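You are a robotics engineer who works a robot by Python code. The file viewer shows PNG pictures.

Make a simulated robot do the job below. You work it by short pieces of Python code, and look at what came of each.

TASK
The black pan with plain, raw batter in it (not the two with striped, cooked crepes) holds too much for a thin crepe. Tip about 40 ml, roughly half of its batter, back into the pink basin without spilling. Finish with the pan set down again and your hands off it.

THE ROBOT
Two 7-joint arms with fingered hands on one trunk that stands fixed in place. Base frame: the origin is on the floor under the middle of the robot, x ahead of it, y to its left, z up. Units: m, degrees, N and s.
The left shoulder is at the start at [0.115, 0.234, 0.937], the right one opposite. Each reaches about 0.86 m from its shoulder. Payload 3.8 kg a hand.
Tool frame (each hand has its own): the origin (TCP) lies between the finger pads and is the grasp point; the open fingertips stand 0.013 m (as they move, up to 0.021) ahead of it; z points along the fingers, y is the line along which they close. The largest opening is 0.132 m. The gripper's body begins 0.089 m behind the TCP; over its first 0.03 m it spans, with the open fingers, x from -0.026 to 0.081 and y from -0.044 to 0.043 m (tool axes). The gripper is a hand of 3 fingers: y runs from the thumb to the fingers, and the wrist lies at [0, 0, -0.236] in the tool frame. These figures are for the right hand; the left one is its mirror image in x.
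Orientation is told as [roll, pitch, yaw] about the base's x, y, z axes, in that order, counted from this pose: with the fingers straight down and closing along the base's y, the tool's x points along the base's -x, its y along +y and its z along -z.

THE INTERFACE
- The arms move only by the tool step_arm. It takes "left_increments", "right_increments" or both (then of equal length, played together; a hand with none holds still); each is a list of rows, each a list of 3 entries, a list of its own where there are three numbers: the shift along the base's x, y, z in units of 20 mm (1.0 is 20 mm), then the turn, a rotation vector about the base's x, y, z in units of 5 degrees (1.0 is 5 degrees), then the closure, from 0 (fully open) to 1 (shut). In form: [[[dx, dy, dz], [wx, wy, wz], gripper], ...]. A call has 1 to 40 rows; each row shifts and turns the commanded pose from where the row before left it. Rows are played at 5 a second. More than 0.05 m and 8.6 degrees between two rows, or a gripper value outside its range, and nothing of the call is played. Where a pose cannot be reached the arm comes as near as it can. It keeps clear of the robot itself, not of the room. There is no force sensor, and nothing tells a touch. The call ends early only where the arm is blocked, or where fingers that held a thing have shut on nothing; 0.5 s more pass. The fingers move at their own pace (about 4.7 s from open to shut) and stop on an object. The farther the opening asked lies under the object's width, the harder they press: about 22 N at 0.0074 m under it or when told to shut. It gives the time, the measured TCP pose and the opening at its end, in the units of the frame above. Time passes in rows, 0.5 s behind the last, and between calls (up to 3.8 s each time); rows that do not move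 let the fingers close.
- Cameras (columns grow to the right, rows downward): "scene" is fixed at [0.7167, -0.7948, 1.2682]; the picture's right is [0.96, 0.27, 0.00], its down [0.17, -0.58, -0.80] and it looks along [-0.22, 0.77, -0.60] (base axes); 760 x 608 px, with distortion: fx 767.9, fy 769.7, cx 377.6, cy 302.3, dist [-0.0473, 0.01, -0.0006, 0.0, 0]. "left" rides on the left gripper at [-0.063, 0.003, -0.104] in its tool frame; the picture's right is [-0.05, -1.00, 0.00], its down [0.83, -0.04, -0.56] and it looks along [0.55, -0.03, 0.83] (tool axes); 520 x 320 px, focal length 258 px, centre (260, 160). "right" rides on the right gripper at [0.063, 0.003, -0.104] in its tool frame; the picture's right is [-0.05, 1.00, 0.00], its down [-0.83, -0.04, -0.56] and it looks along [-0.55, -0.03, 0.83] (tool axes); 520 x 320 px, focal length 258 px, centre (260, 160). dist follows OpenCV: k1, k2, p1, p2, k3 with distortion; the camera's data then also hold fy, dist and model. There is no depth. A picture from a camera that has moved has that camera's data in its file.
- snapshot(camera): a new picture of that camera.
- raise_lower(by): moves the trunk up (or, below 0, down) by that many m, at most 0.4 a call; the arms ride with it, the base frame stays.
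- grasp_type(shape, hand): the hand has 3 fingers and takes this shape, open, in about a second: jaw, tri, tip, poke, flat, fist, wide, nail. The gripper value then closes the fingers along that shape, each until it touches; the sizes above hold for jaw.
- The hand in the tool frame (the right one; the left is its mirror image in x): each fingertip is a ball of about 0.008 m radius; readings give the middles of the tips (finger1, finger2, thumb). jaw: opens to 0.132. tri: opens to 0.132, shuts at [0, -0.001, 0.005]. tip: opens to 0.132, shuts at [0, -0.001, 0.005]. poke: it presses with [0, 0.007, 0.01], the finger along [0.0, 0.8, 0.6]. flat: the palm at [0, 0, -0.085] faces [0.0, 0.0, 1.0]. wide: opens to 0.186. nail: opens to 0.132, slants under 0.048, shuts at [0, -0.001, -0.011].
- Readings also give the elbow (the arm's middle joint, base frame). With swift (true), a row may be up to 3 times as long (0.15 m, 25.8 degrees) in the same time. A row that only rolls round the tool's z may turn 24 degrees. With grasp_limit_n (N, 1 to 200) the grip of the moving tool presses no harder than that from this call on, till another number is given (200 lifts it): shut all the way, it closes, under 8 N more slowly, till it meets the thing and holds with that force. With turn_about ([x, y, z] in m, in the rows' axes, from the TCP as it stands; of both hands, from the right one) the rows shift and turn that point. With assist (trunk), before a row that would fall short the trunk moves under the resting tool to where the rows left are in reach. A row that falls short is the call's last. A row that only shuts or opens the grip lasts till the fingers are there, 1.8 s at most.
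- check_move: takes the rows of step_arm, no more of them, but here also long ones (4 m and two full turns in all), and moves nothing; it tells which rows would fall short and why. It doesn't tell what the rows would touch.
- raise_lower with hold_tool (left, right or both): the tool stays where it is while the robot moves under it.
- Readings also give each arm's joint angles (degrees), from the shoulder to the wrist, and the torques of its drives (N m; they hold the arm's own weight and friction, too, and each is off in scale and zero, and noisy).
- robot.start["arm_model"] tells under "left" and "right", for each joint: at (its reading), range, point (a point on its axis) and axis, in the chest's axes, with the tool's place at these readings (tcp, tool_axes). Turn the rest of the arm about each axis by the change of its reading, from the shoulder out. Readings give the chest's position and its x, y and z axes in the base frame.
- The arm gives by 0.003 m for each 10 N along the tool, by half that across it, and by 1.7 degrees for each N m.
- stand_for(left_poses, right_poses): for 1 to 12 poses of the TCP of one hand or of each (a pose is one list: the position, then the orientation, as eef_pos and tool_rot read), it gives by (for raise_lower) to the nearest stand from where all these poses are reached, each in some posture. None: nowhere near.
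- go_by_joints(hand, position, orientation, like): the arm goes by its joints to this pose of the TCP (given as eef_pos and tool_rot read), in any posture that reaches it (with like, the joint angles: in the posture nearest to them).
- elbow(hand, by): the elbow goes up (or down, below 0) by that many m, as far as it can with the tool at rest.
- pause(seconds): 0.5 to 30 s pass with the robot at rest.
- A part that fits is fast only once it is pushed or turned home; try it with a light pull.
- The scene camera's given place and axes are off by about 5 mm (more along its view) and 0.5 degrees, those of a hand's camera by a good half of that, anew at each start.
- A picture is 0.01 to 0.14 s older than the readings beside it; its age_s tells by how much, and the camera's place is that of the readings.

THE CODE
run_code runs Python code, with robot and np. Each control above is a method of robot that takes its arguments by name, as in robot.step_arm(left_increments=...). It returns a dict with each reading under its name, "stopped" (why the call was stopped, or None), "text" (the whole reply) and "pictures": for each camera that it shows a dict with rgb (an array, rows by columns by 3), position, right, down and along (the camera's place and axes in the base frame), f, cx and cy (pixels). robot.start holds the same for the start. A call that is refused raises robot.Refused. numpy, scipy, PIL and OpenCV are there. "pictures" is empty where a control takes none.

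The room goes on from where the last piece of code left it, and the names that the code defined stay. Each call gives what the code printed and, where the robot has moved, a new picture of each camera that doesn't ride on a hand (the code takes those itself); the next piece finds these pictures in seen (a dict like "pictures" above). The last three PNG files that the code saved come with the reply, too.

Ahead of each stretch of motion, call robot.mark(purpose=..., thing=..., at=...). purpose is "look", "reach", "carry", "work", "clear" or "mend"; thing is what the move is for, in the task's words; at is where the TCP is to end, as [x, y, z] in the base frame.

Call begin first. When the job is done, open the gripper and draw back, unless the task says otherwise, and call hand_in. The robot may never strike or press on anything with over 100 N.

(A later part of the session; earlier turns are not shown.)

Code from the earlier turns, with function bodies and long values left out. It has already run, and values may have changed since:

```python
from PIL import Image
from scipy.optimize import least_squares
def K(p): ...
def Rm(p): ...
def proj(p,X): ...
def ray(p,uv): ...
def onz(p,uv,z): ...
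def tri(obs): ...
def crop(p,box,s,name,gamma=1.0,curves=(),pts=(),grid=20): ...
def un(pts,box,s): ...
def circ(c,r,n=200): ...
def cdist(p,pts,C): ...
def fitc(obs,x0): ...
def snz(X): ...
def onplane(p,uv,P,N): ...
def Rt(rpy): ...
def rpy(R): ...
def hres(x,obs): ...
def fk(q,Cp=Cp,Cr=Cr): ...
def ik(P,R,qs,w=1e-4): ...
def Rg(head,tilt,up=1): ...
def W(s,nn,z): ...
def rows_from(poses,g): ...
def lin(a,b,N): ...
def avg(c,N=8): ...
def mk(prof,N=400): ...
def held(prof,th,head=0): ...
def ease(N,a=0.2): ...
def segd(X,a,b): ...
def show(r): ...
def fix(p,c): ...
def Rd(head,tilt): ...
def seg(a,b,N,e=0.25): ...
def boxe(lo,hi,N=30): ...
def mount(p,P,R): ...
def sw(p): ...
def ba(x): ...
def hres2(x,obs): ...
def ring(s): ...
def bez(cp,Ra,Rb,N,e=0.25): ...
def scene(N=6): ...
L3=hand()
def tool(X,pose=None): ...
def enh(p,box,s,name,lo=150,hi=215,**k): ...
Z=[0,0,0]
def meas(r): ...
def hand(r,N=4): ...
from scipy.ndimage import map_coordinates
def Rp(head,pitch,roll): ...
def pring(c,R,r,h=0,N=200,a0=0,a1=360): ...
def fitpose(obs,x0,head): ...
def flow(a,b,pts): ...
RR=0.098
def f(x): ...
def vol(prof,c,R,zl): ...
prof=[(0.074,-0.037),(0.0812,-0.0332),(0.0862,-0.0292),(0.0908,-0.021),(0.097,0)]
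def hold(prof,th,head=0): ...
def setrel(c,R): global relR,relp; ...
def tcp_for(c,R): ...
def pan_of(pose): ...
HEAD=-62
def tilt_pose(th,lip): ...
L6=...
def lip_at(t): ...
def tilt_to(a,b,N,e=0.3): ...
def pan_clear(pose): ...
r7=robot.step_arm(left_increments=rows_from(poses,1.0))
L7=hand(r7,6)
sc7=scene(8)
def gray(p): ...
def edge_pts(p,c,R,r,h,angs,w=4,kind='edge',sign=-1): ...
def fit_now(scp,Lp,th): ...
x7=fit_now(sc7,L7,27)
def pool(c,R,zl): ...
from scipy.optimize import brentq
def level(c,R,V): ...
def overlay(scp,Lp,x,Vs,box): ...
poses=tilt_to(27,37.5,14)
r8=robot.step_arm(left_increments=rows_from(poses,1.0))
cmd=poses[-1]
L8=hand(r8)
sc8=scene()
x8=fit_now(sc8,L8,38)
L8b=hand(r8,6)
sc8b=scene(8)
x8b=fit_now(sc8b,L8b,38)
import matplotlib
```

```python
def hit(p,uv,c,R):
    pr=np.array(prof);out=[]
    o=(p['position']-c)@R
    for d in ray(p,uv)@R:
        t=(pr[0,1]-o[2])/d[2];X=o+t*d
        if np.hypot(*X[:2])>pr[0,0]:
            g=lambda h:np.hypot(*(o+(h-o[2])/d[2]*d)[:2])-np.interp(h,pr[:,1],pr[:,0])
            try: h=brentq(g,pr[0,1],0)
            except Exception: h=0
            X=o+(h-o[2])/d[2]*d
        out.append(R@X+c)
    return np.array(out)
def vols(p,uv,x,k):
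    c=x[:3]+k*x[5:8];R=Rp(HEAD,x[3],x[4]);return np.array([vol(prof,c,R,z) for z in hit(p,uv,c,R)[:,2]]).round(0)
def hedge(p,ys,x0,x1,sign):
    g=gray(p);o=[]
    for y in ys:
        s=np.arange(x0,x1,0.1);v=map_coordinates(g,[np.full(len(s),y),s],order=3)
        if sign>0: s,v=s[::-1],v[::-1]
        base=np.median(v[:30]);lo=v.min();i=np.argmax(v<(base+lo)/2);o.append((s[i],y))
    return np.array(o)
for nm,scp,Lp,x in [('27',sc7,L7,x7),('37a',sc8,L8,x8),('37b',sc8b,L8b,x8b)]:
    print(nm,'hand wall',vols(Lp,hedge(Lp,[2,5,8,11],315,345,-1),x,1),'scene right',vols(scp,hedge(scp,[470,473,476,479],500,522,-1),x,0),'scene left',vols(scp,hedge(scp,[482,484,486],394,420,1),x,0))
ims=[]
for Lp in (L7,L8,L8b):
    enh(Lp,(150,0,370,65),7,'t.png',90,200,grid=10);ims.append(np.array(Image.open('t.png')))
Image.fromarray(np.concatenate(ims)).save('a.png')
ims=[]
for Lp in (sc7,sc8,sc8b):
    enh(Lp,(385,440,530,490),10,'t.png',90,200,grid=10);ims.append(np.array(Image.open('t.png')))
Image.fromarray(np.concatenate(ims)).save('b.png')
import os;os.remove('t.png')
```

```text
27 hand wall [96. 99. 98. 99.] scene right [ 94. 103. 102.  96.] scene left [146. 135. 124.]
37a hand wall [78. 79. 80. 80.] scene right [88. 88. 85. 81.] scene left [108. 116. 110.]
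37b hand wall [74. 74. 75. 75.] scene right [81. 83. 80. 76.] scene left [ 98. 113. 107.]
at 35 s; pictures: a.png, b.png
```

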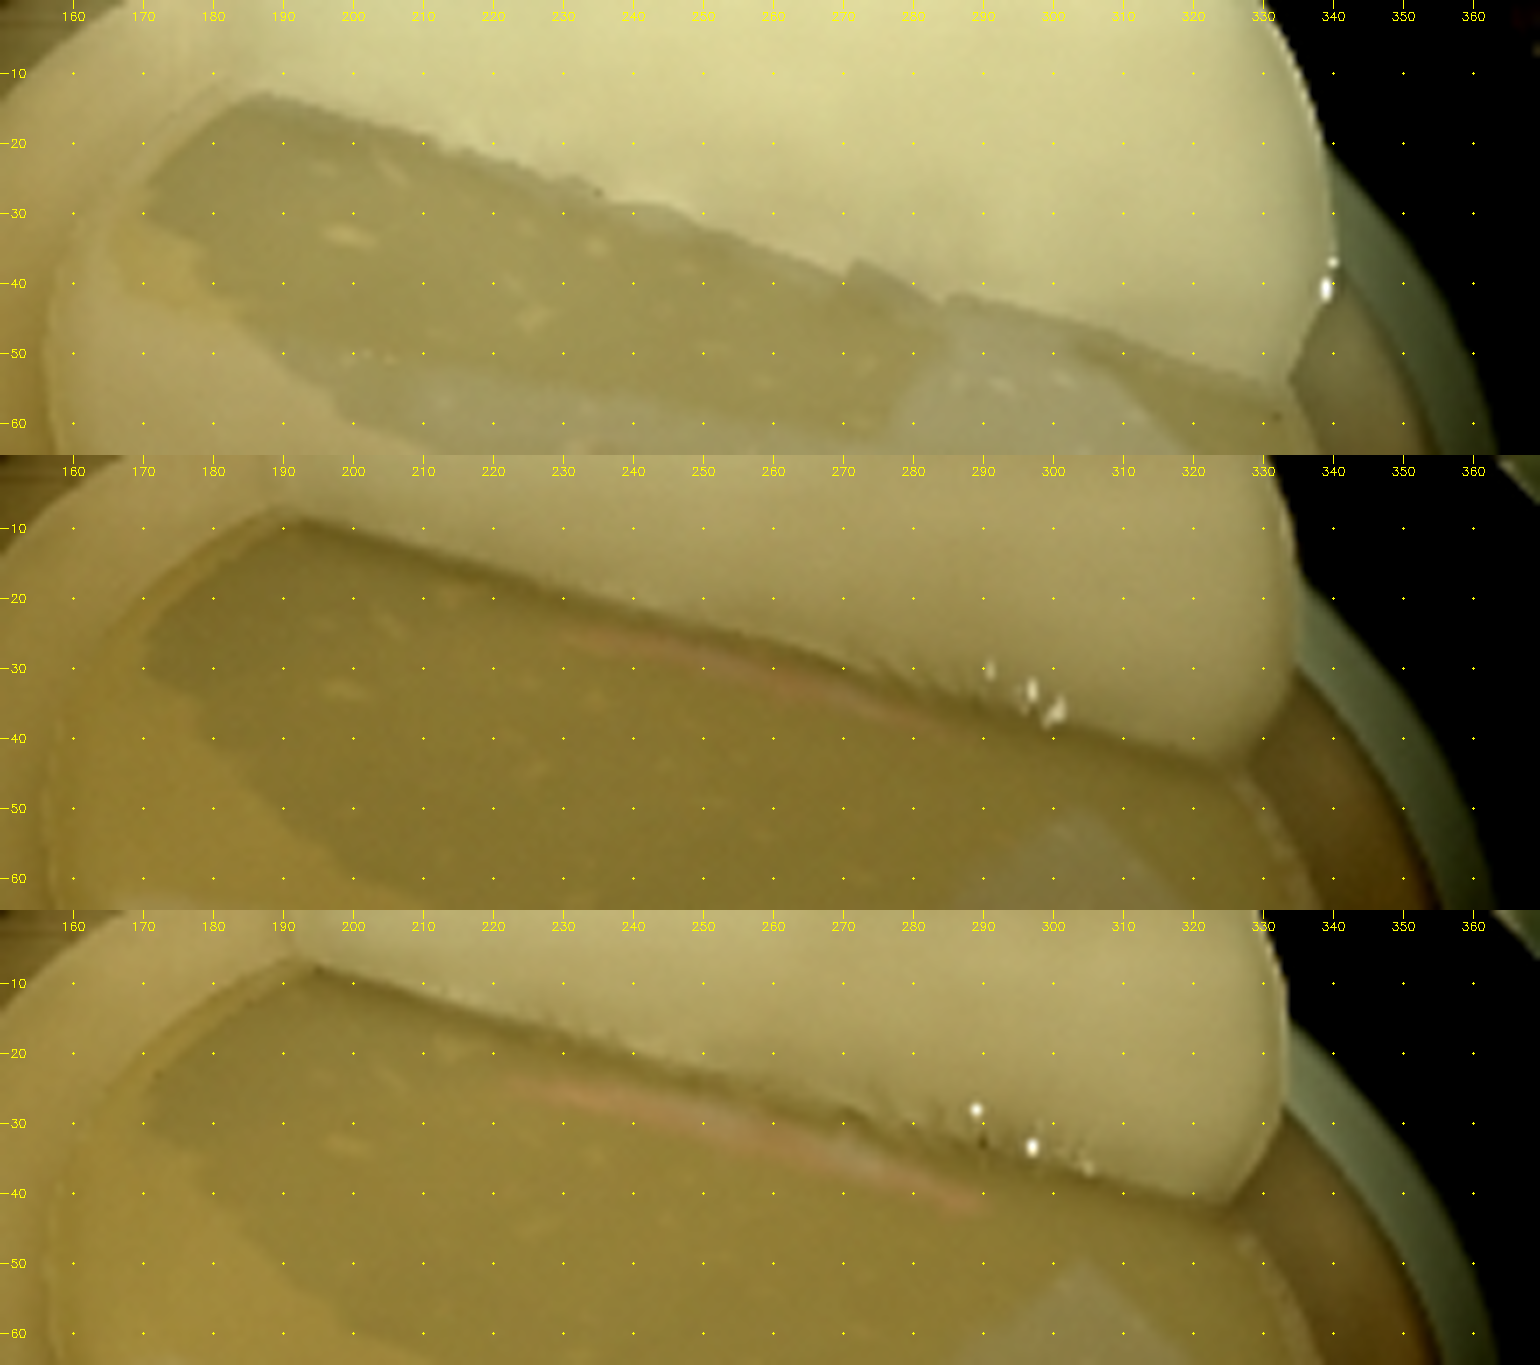

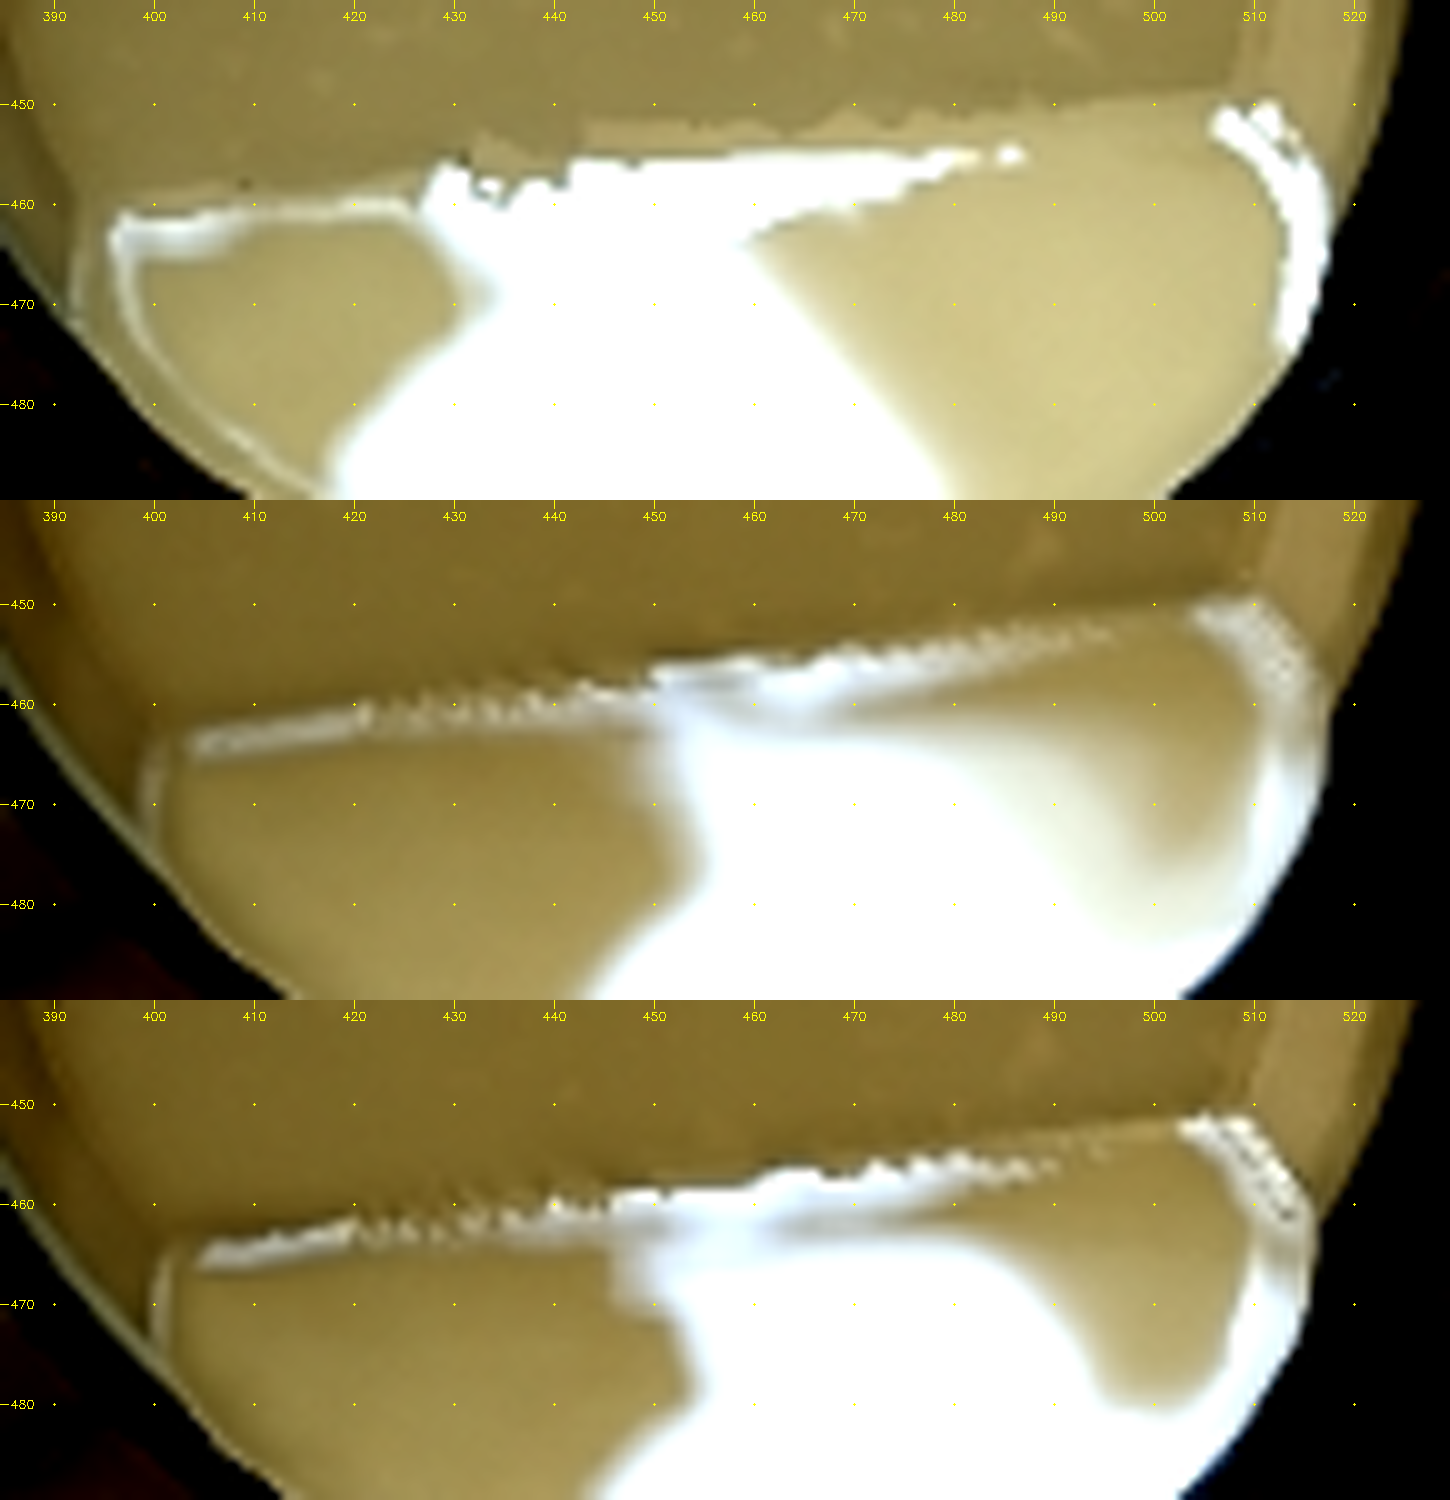

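```python
def ringvol(p,uv,x,k,r,h):
    c=x[:3]+k*x[5:8];R=Rp(HEAD,x[3],x[4]);Q=pring(c,R,r,h,3601);q=proj(p,Q)
    return [round(vol(prof,c,R,Q[np.linalg.norm(q-w,axis=1).argmin(),2])) for w in np.array(uv)]
print('coat ring 27',ringvol(sc7,[(391.5,471.5),(517.5,463.5)],x7,0,.0907,-.0195),ringvol(L7,[(339,21)],x7,1,.0907,-.0195),'mid',ringvol(L7,[(340,37.5)],x7,1,.0862,-.0292))
print('coat ring 37a',ringvol(sc8,[(399,475.5),(517,461)],x8,0,.0907,-.0195),ringvol(L8,[(335,17)],x8,1,.0907,-.0195),'mid',ringvol(L8,[(334.7,30)],x8,1,.0862,-.0292))
print('coat ring 37b',ringvol(sc8b,[(400,477),(515.8,462.5)],x8b,0,.0907,-.0195),ringvol(L8b,[(333.3,15)],x8b,1,.0907,-.0195),'mid',ringvol(L8b,[(332.8,28)],x8b,1,.0862,-.0292))
print('bottom 27',vols(sc7,[(398,459.3),(420,457.3),(450,451.8),(480,450.5),(503,448.8)],x7,0),vols(L7,[(190,13.2),(210,18.5),(240,28.5),(265,37.5),(300,44.5),(328,54)],x7,1))
print('bottom 37a',vols(sc8,[(405,462),(425,459.5),(455,455.3),(480,452.3),(503,449.5)],x8,0),vols(L8,[(195,9),(210,13),(240,21.5),(265,27.7),(305,38.5),(323,43)],x8,1))
print('bottom 37b',vols(sc8b,[(406,463.2),(425,460.8),(455,457.3),(480,454),(503,450.8)],x8b,0),vols(L8b,[(196,7.8),(210,12),(240,20),(265,26.8),(305,37.3),(322,41.3)],x8b,1))
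print([(t,round(hold(prof,t),1),round(hold(prof,t,0.001),1),round(hold(prof,t,0.002),1),round(hold(prof,t,0.003),1)) for t in (27.5,37.5,42,43,44,45,46,47)])
```

```text
coat ring 27 [162, 106] [118] mid [91]
coat ring 37a [110, 94] [93] mid [75]
coat ring 37b [104, 87] [84] mid [65]
bottom 27 [85. 81. 87. 74. 67.] [59. 61. 74. 91. 83. 99.]
bottom 37a [73. 72. 72. 70. 68.] [71. 71. 77. 76. 81. 81.]
bottom 37b [69. 68. 64. 63. 62.] [64. 61. 65. 68. 72. 71.]
[(27.5, np.float64(102.0), np.float64(111.9), np.float64(122.2), np.float64(132.8)), (37.5, np.float64(48.5), np.float64(54.7), np.float64(61.2), np.float64(67.9)), (42, np.float64(34.4), np.float64(39.5), np.float64(44.8), np.float64(50.5)), (43, np.float64(31.8), np.float64(36.6), np.float64(41.8), np.float64(47.2)), (44, np.float64(29.3), np.float64(33.9), np.float64(38.9), np.float64(44.1)), (45, np.float64(27.0), np.float64(31.4), np.float64(36.2), np.float64(41.2)), (46, np.float64(24.8), np.float64(29.1), np.float64(33.7), np.float64(38.5)), (47, np.float64(22.7), np.float64(26.8), np.float64(31.2), np.float64(35.9))]
at 35 s; pictures: none, as the robot has not moved
```

```python
poses=tilt_to(37.5,44.3,9)
robot.mark(purpose='work',thing='tip batter from the black pan into the pink basin',at=poses[-1][0].tolist())
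r9=robot.step_arm(left_increments=rows_from(poses,1.0)+[[Z,Z,1.0]]*10);show(r9);cmd=poses[-1];TH=44.3
L9=hand(r9,2);sc9=scene(2)
x9=fit_now(sc9,L9,44)
print('hand wall',vols(L9,hedge(L9,[1,3,5],305,345,-1),x9,1),'scene right',vols(sc9,hedge(sc9,[470,473,476,479],496,522,-1),x9,0))
overlay(sc9,L9,x9,[30,40,50],(375,425,545,570))
```

```text
None {'t': 39.0, 'left_eef_pos': [0.5905, -0.13, 0.7556], 'left_tool_rot': [-2.7, -19.6, -54.0], 'left_finger_gap': 0.0083, 'left_fingertips': [[-0.012, 0.0016, 0.0025], [0.0124, 0.013, 0.0039], [0.0, -0.0088, 0.0023]], 'left_joint angles': [108.2, 15.5, -35.5, 74.7, 55.0, -100.6, 100.6], 'left_joint torques': [17.83, 2.0, 5.15, 4.37, -0.03, 1.15, 0.08], 'left_elbow': [0.419, 0.1727, 0.842], 'chest position': [0.0681, 0.0007, 0.9354]}
pose [ 0.6315 -0.1983  0.6739 43.956   0.9062  0.0008 -0.0004 -0.0019] med res 0.24
hand wall [51. 49. 48.] scene right [45. 51. 52. 51.]
at 40 s; pictures: scene, a.png, b.png
```

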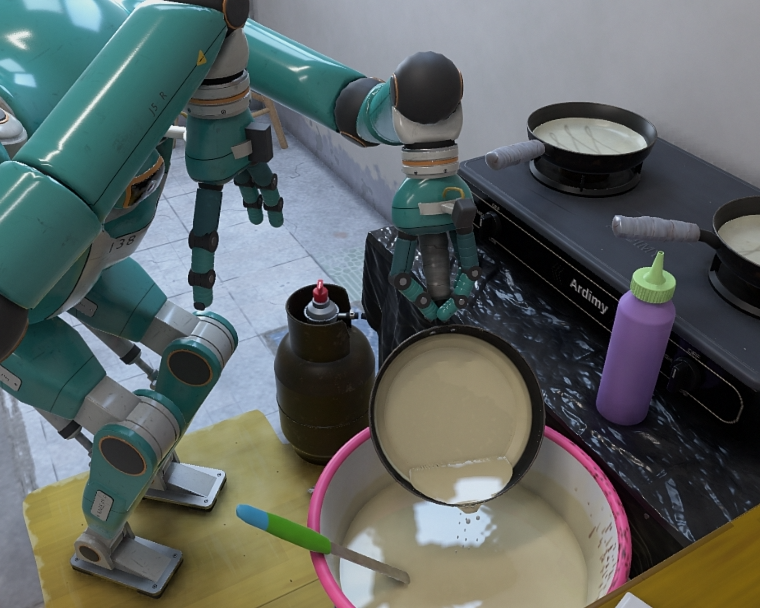

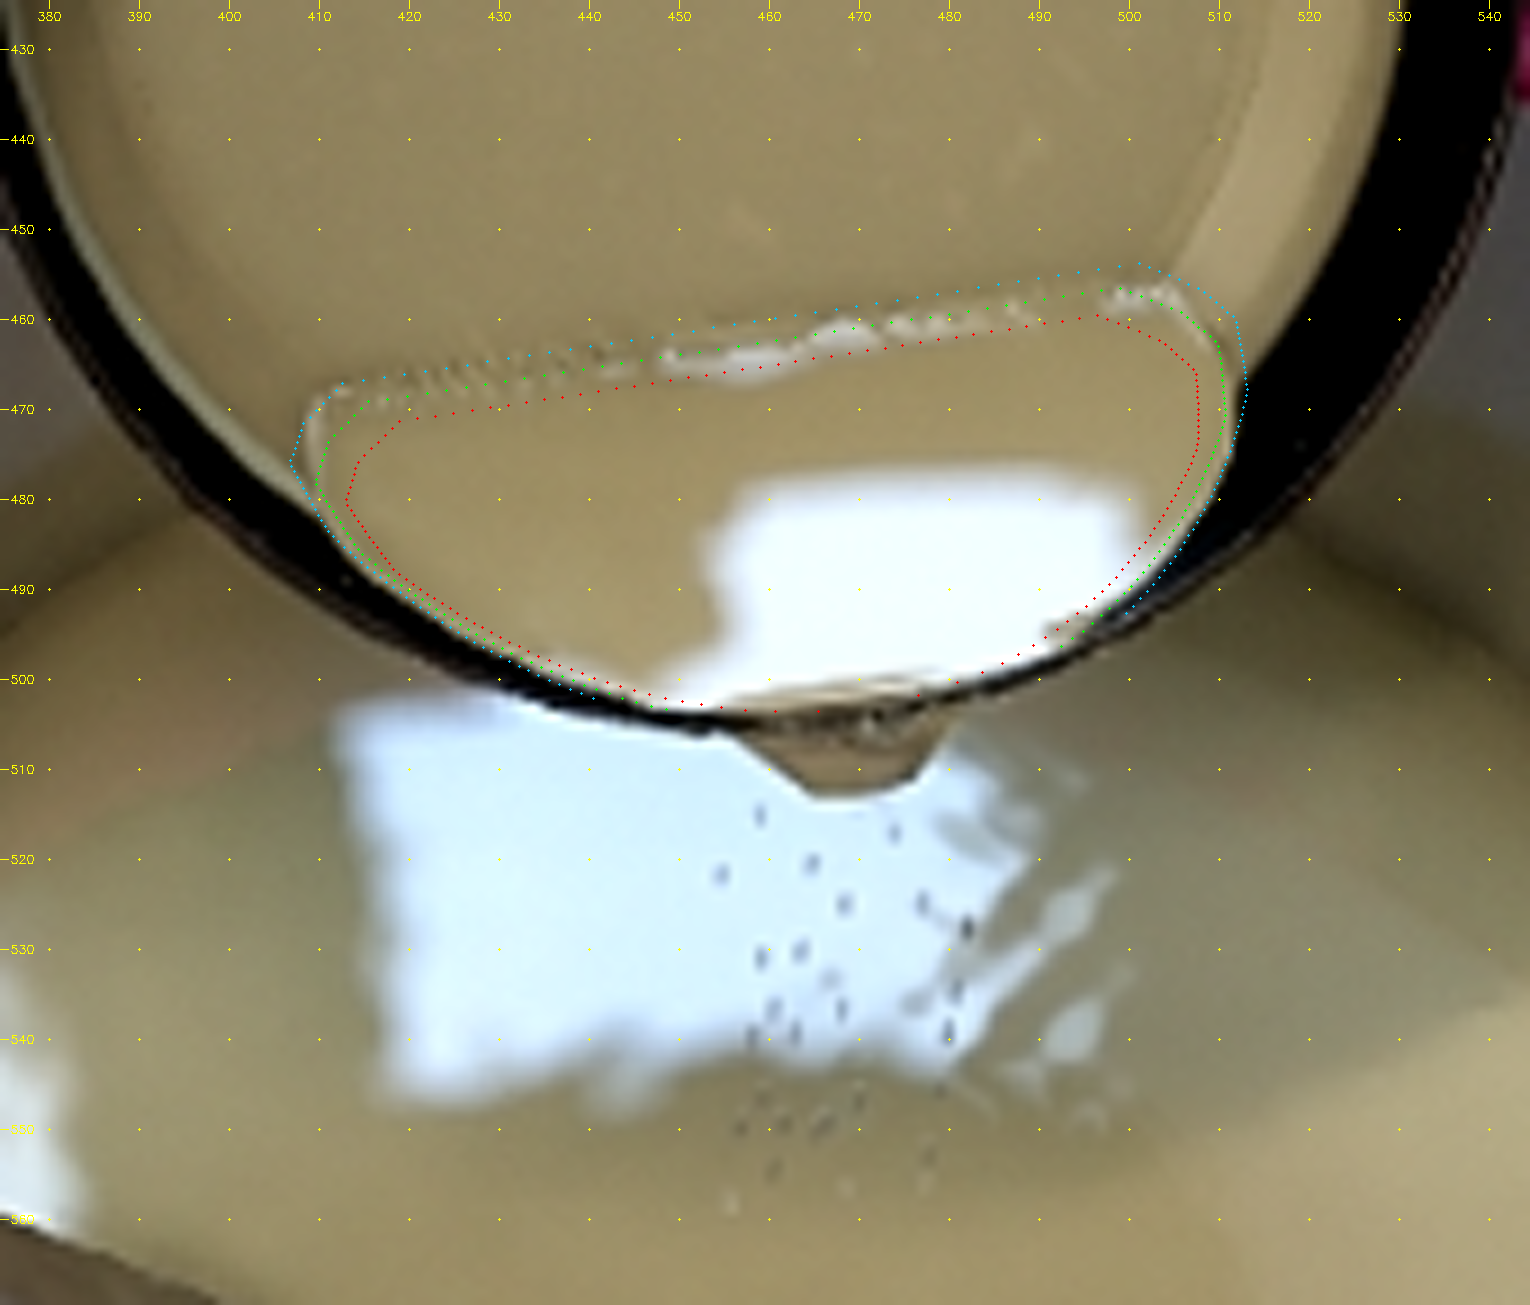

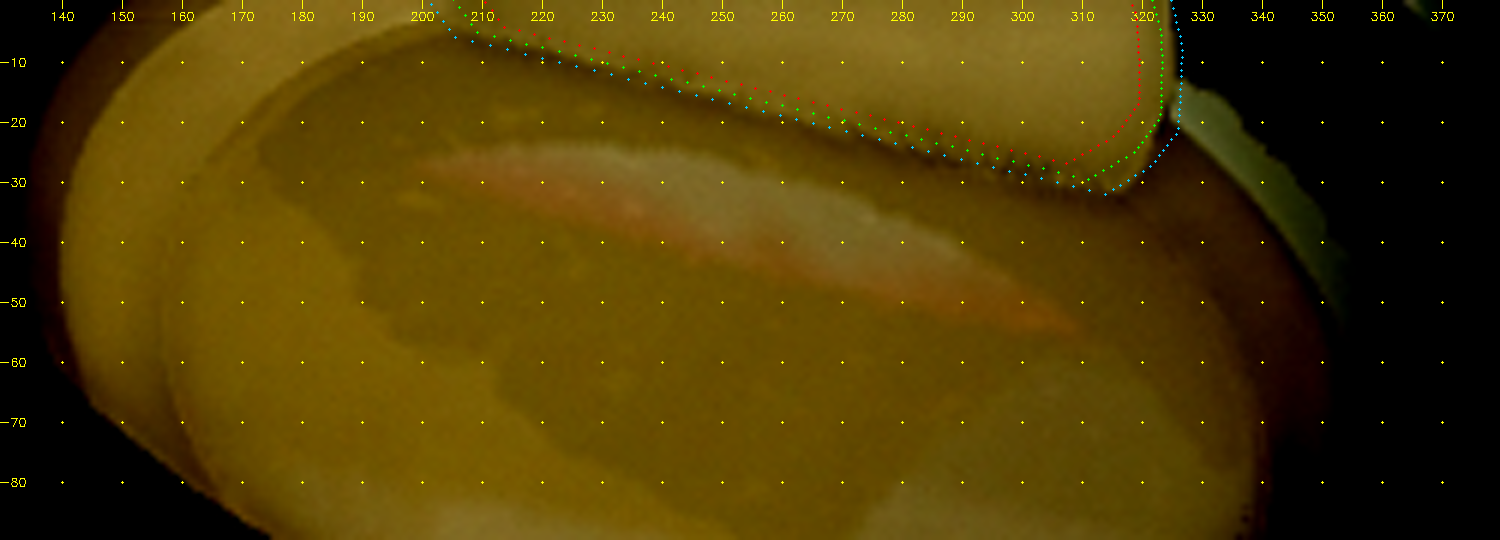

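```python
poses=tilt_to(44.3,27,10)
robot.mark(purpose='work',thing='tip the black pan back over the pink basin',at=poses[-1][0].tolist())
r10=robot.step_arm(left_increments=rows_from(poses,1.0));show(r10);cmd=poses[-1];TH=27
L10=hand(r10,2);sc10=scene(2)
x10=fit_now(sc10,L10,27)
print('hand wall',vols(L10,hedge(L10,[1,3,5],305,345,-1),x10,1),'scene right',vols(sc10,hedge(sc10,[479,482,485],490,518,-1),x10,0))
overlay(sc10,L10,x10,[30,40,50,80],(375,425,545,540))
```

```text
None {'t': 42.3, 'left_eef_pos': [0.571, -0.0924, 0.7058], 'left_tool_rot': [-5.2, -36.8, -52.6], 'left_finger_gap': 0.0083, 'left_fingertips': [[-0.012, 0.0016, 0.0025], [0.0124, 0.013, 0.0039], [0.0, -0.0088, 0.0023]], 'left_joint angles': [87.2, 25.4, -33.1, 100.2, 49.8, -85.8, 102.0], 'left_joint torques': [14.93, 1.91, 5.64, 5.07, -0.2, 1.82, 0.12], 'left_elbow': [0.3795, 0.263, 0.7482], 'chest position': [0.068, 0.0007, 0.9358]}
pose [ 0.6232 -0.1801  0.649  27.2877  1.1656  0.0005  0.0003  0.0006] med res 0.22
hand wall [57. 57. 56.] scene right [61. 68. 64.]
at 42 s; pictures: scene, a.png, b.png
```

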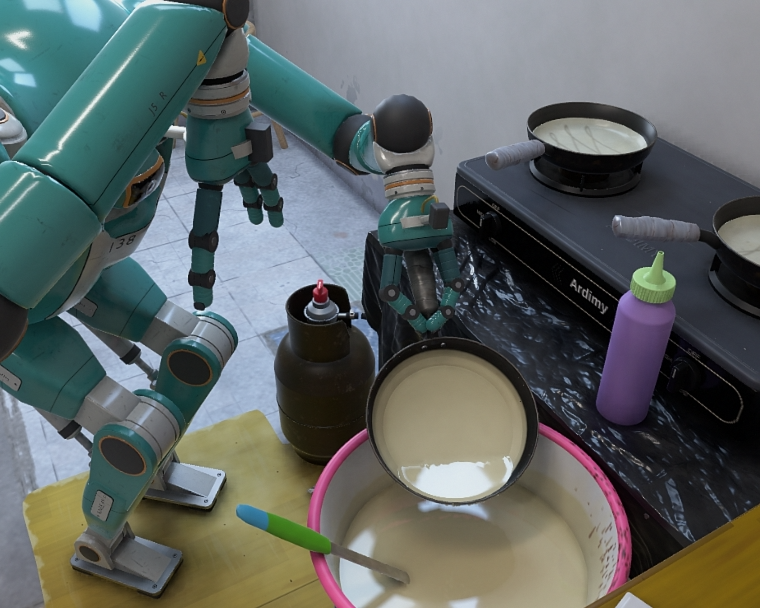

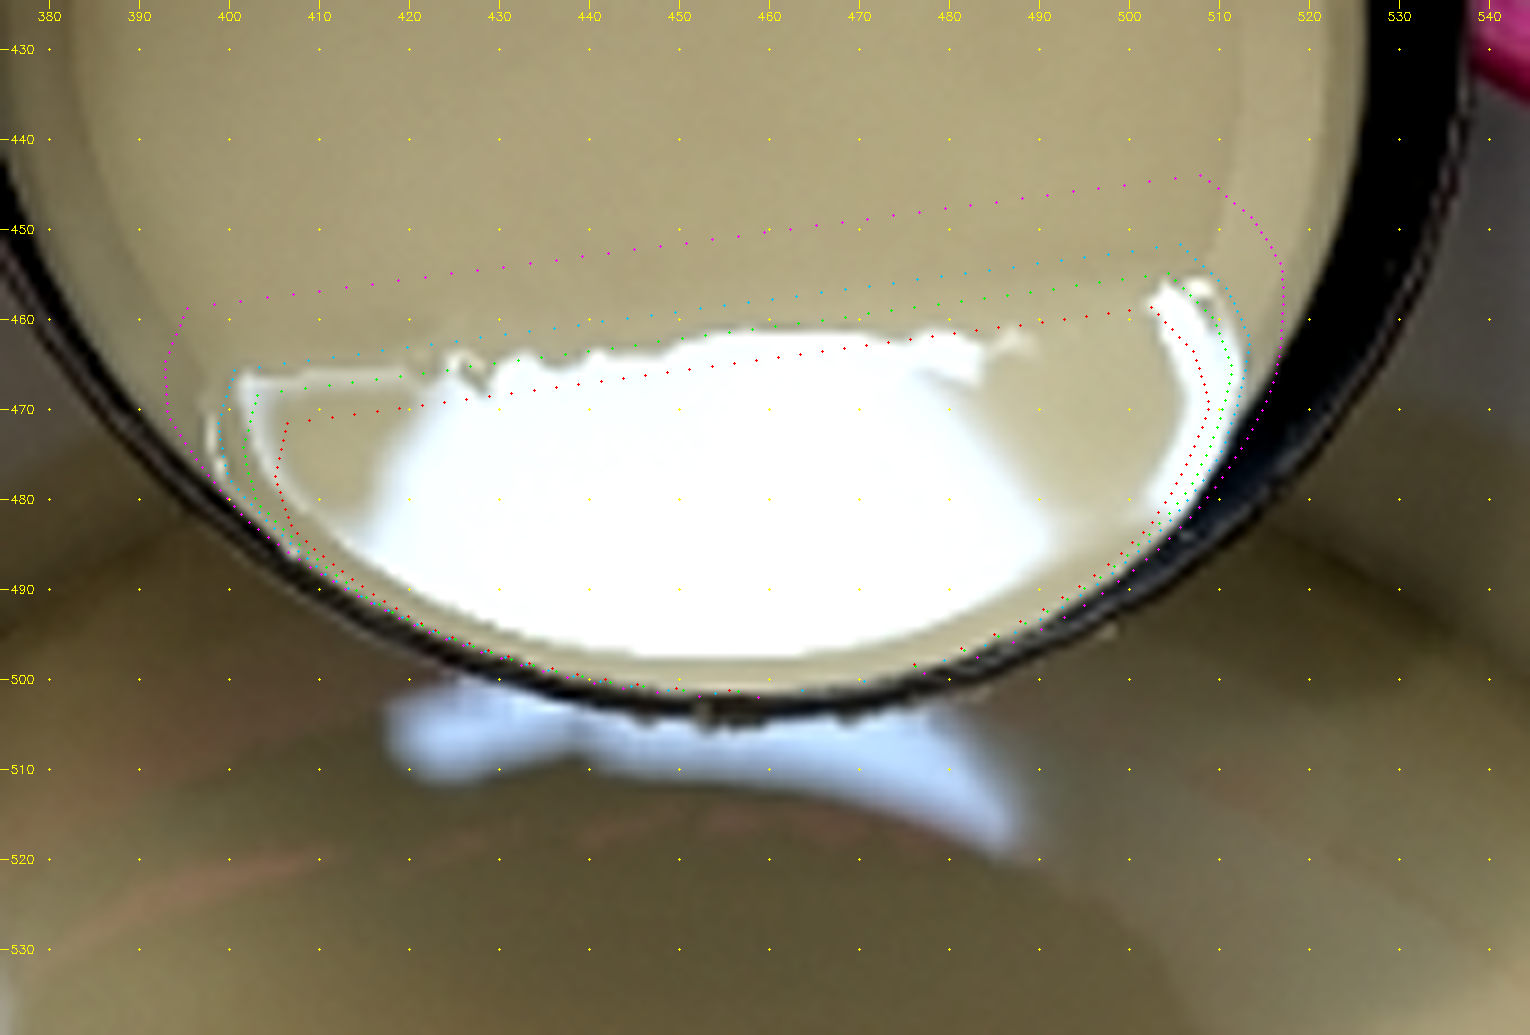

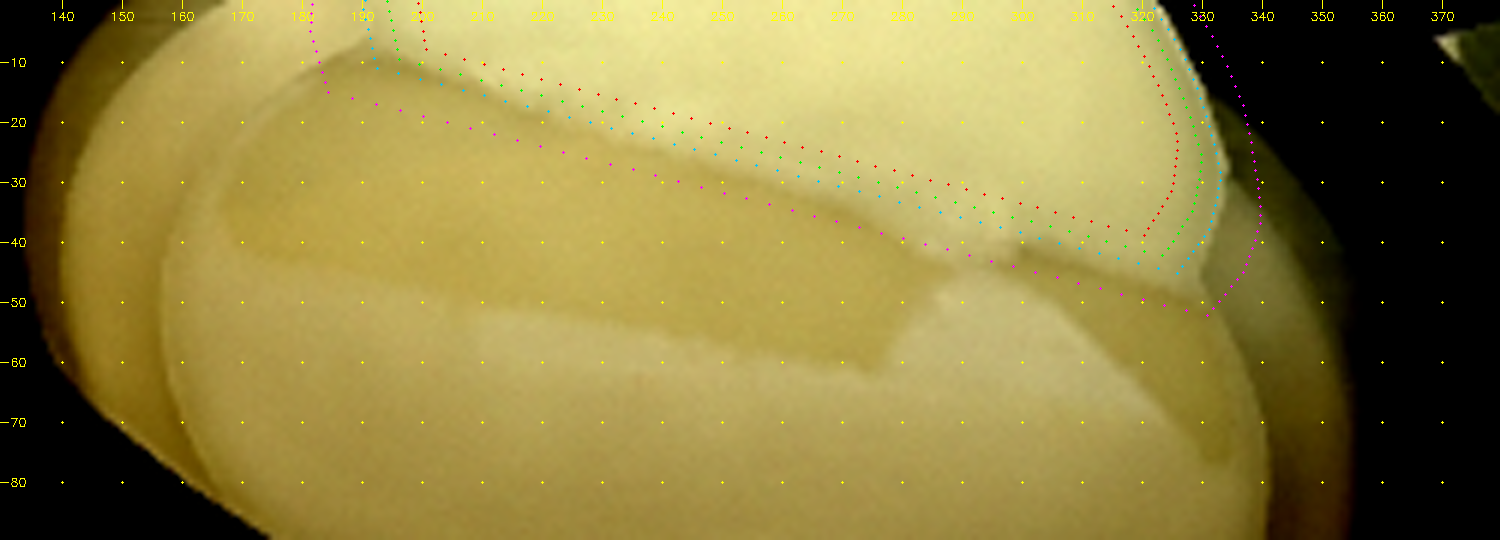

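```python
L10b=hand(r10,8);sc10b=scene(8)
x10b=fit_now(sc10b,L10b,27)
ims=[]
for Lp in (L7,L10b):
    enh(Lp,(150,0,370,70),7,'t.png',100,205,grid=10);ims.append(np.array(Image.open('t.png')))
Image.fromarray(np.concatenate(ims)).save('a.png')
ims=[]
for Lp in (sc7,sc10b):
    enh(Lp,(380,440,530,512),10,'t.png',30,200,grid=10);ims.append(np.array(Image.open('t.png')))
Image.fromarray(np.concatenate(ims)).save('b.png')
ims=[]
for Lp in (L3,L6):
    enh(Lp,(120,0,390,125),5,'t.png',120,215,grid=10);ims.append(np.array(Image.open('t.png')))
Image.fromarray(np.concatenate(ims)).save('c.png')
os.remove('t.png')
def lv(p,uv,x,k):
    c=x[:3]+k*x[5:8];R=Rp(HEAD,x[3],x[4]);X=(hit(p,uv,c,R)-c)@R;return X
for nm,scp,Lp,x in [('before',sc7,L7,x7),('after',sc10b,L10b,x10b)]:
    print(nm,vols(Lp,hedge(Lp,[1,4,7,10],308,345,-1),x,1),vols(scp,hedge(scp,[476,479,482,485,488],488,520,-1),x,0))
```

```text
pose [ 0.6232 -0.1802  0.649  27.4799  1.1308  0.0006  0.0003  0.0007] med res 0.21
before [98. 98. 99. 99.] [102.  96.  98.  93.  84.]
after [58. 57. 56. 55.] [57. 58. 64. 60. 64.]
at 42 s; pictures: a.png, b.png, c.png
```

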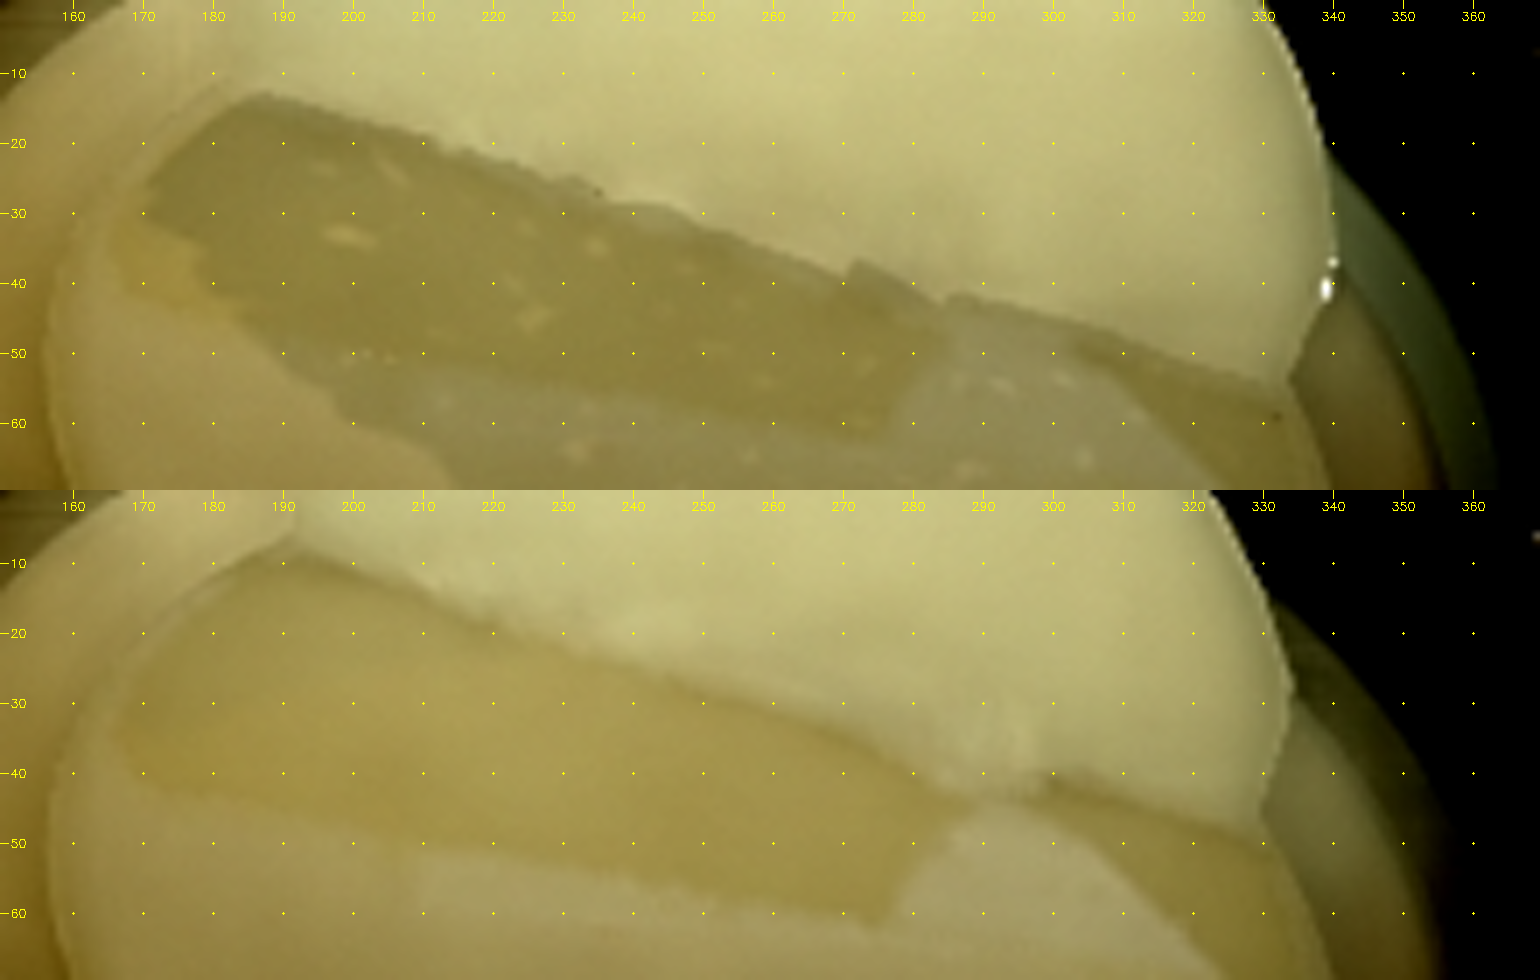

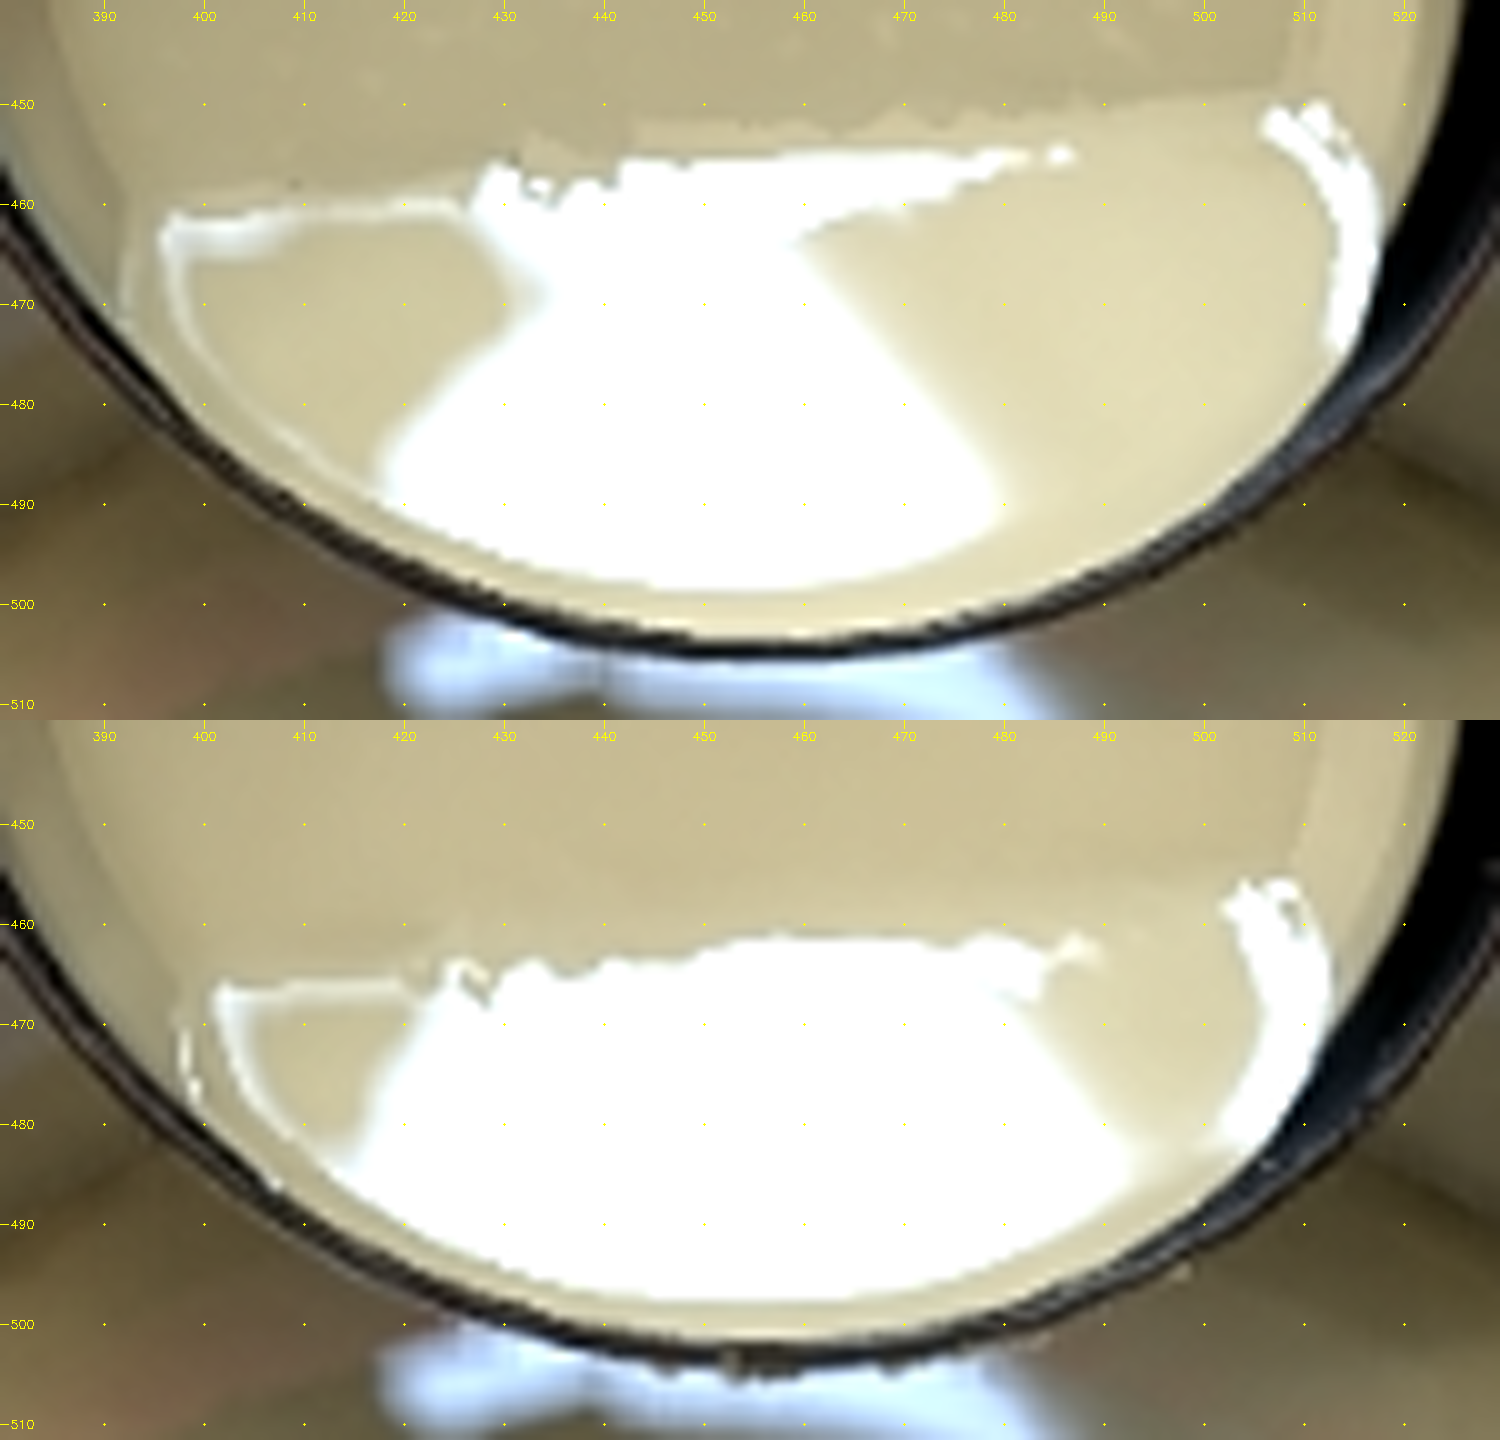

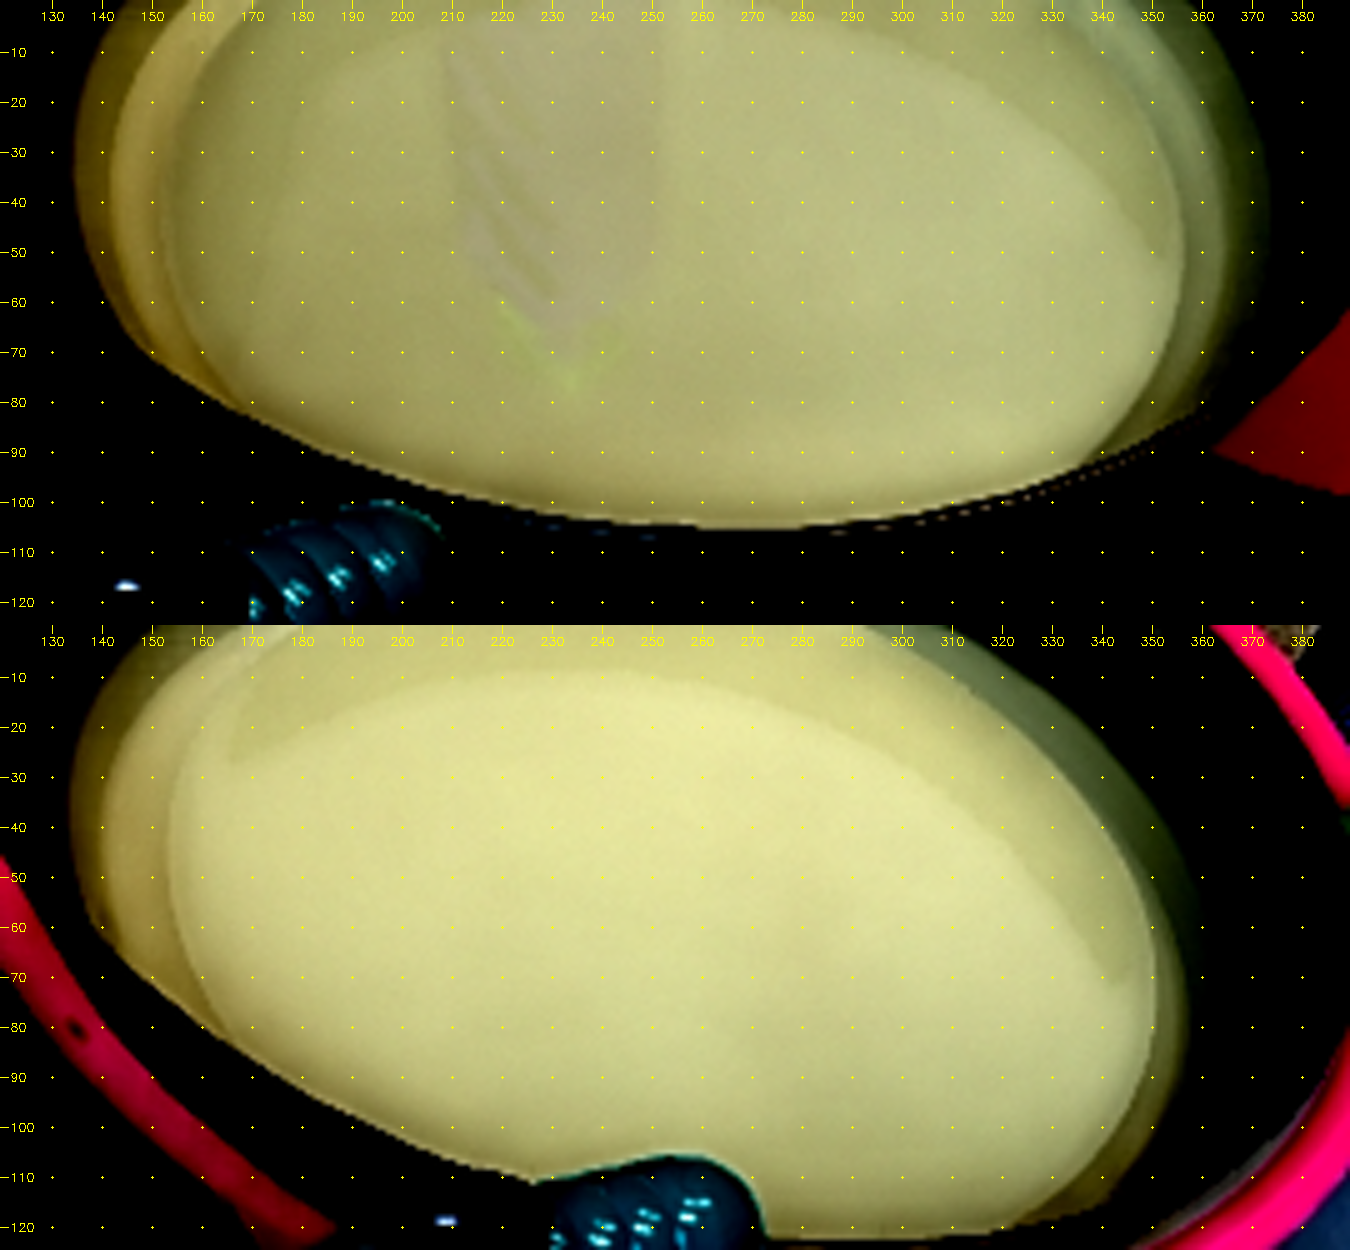

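```python
def lev(p,uv,x,k):
    c=x[:3]+k*x[5:8];R=Rp(HEAD,x[3],x[4]);return (hit(p,uv,c,R)[:,2]-c[2])*1000
A=[(396.5,462),(415,460.8),(430,456.5),(460,455),(485.5,455),(507,451),(511.5,450.5),(392,468),(517.5,463)]
B=[(402,467),(412,466.5),(425.5,464.5),(460,461.3),(487,462.5),(504,457),(508,456.3),(398,473),(512.8,467)]
print((lev(sc7,A,x7,0)-lev(sc10b,B,x10b,0)).round(1))
A=[(187,13),(240,28.5),(305,45.5),(333.5,55),(340,37.5),(332.5,5)];B=[(192,7.5),(240,23.5),(305,40),(329.5,46),(334,29),(326,5)]
print((lev(L7,A,x7,1)-lev(L10b,B,x10b,1)).round(1))
c=x10b[:3];R=Rp(HEAD,*x10b[3:5])
for V1 in (36,40,44,48): print(V1,[round(vol(prof,c,R,level(c,R,V1)+d)-V1,1) for d in (0.0038,0.0043,0.0048)])
```

```text
[4.  3.7 4.8 4.1 4.8 3.5 3.7 4.3 4.1]
[2.1 3.  3.9 5.  4.4 4.6]
36 [np.float64(24.1), np.float64(27.7), np.float64(31.5)]
40 [np.float64(25.3), np.float64(29.2), np.float64(33.1)]
44 [np.float64(26.5), np.float64(30.5), np.float64(34.7)]
48 [np.float64(27.7), np.float64(31.8), np.float64(36.1)]
at 42 s; pictures: none, as the robot has not moved
```

```python
pa=tilt_to(27,47.5,13);pb=tilt_to(47.5,27,10)
rows=rows_from(pa,1.0)+[[Z,Z,1.0]]*15+rows_from(pb,1.0)
ck=robot.check_move(left_increments=rows)['text'];print(ck);assert 'every row' in ck
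robot.mark(purpose='work',thing='tip batter from the black pan into the pink basin',at=pb[-1][0].tolist())
r11=robot.step_arm(left_increments=rows);show(r11);cmd=pb[-1]
L11=hand(r11,2);sc11=scene(2)
x11=fit_now(sc11,L11,27)
print(vols(L11,hedge(L11,[1,4,7,10],305,345,-1),x11,1),vols(sc11,hedge(sc11,[476,479,482,485,488],485,520,-1),x11,0))
ims=[]
for Lp in (L7,L10b,L11):
    enh(Lp,(150,0,370,65),7,'t.png',100,205,grid=10);ims.append(np.array(Image.open('t.png')))
Image.fromarray(np.concatenate(ims)).save('a.png')
ims=[]
for Lp in (sc10b,sc11):
    enh(Lp,(380,440,530,512),10,'t.png',30,200,grid=10);ims.append(np.array(Image.open('t.png')))
Image.fromarray(np.concatenate(ims)).save('b.png');os.remove('t.png')
```

```text
every row is in reach
left fingertips at the last pose, as now bent (base frame): [[0.58, -0.101, 0.712], [0.578, -0.081, 0.695], [0.565, -0.1, 0.705]]
None {'t': 50.2, 'left_eef_pos': [0.572, -0.0931, 0.7069], 'left_tool_rot': [-5.3, -36.3, -52.5], 'left_finger_gap': 0.0068, 'left_fingertips': [[-0.012, 0.0016, 0.0025], [0.0124, 0.013, 0.0039], [0.0, -0.0088, 0.0023]], 'left_joint angles': [87.6, 25.3, -33.4, 99.6, 50.0, -86.0, 102.1], 'left_joint torques': [15.3, 1.77, 5.52, 4.71, -0.01, 1.66, 0.06], 'left_elbow': [0.3807, 0.2625, 0.7531], 'chest position': [0.0687, 0.0007, 0.9359]}
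pose [ 0.6241 -0.1808  0.6481 27.7638  1.5247  0.0005 -0.      0.0012] med res 0.25
[50. 51. 49. 49.] [45. 39. 41. 47. 55.]
at 50 s; pictures: scene, a.png, b.png
```

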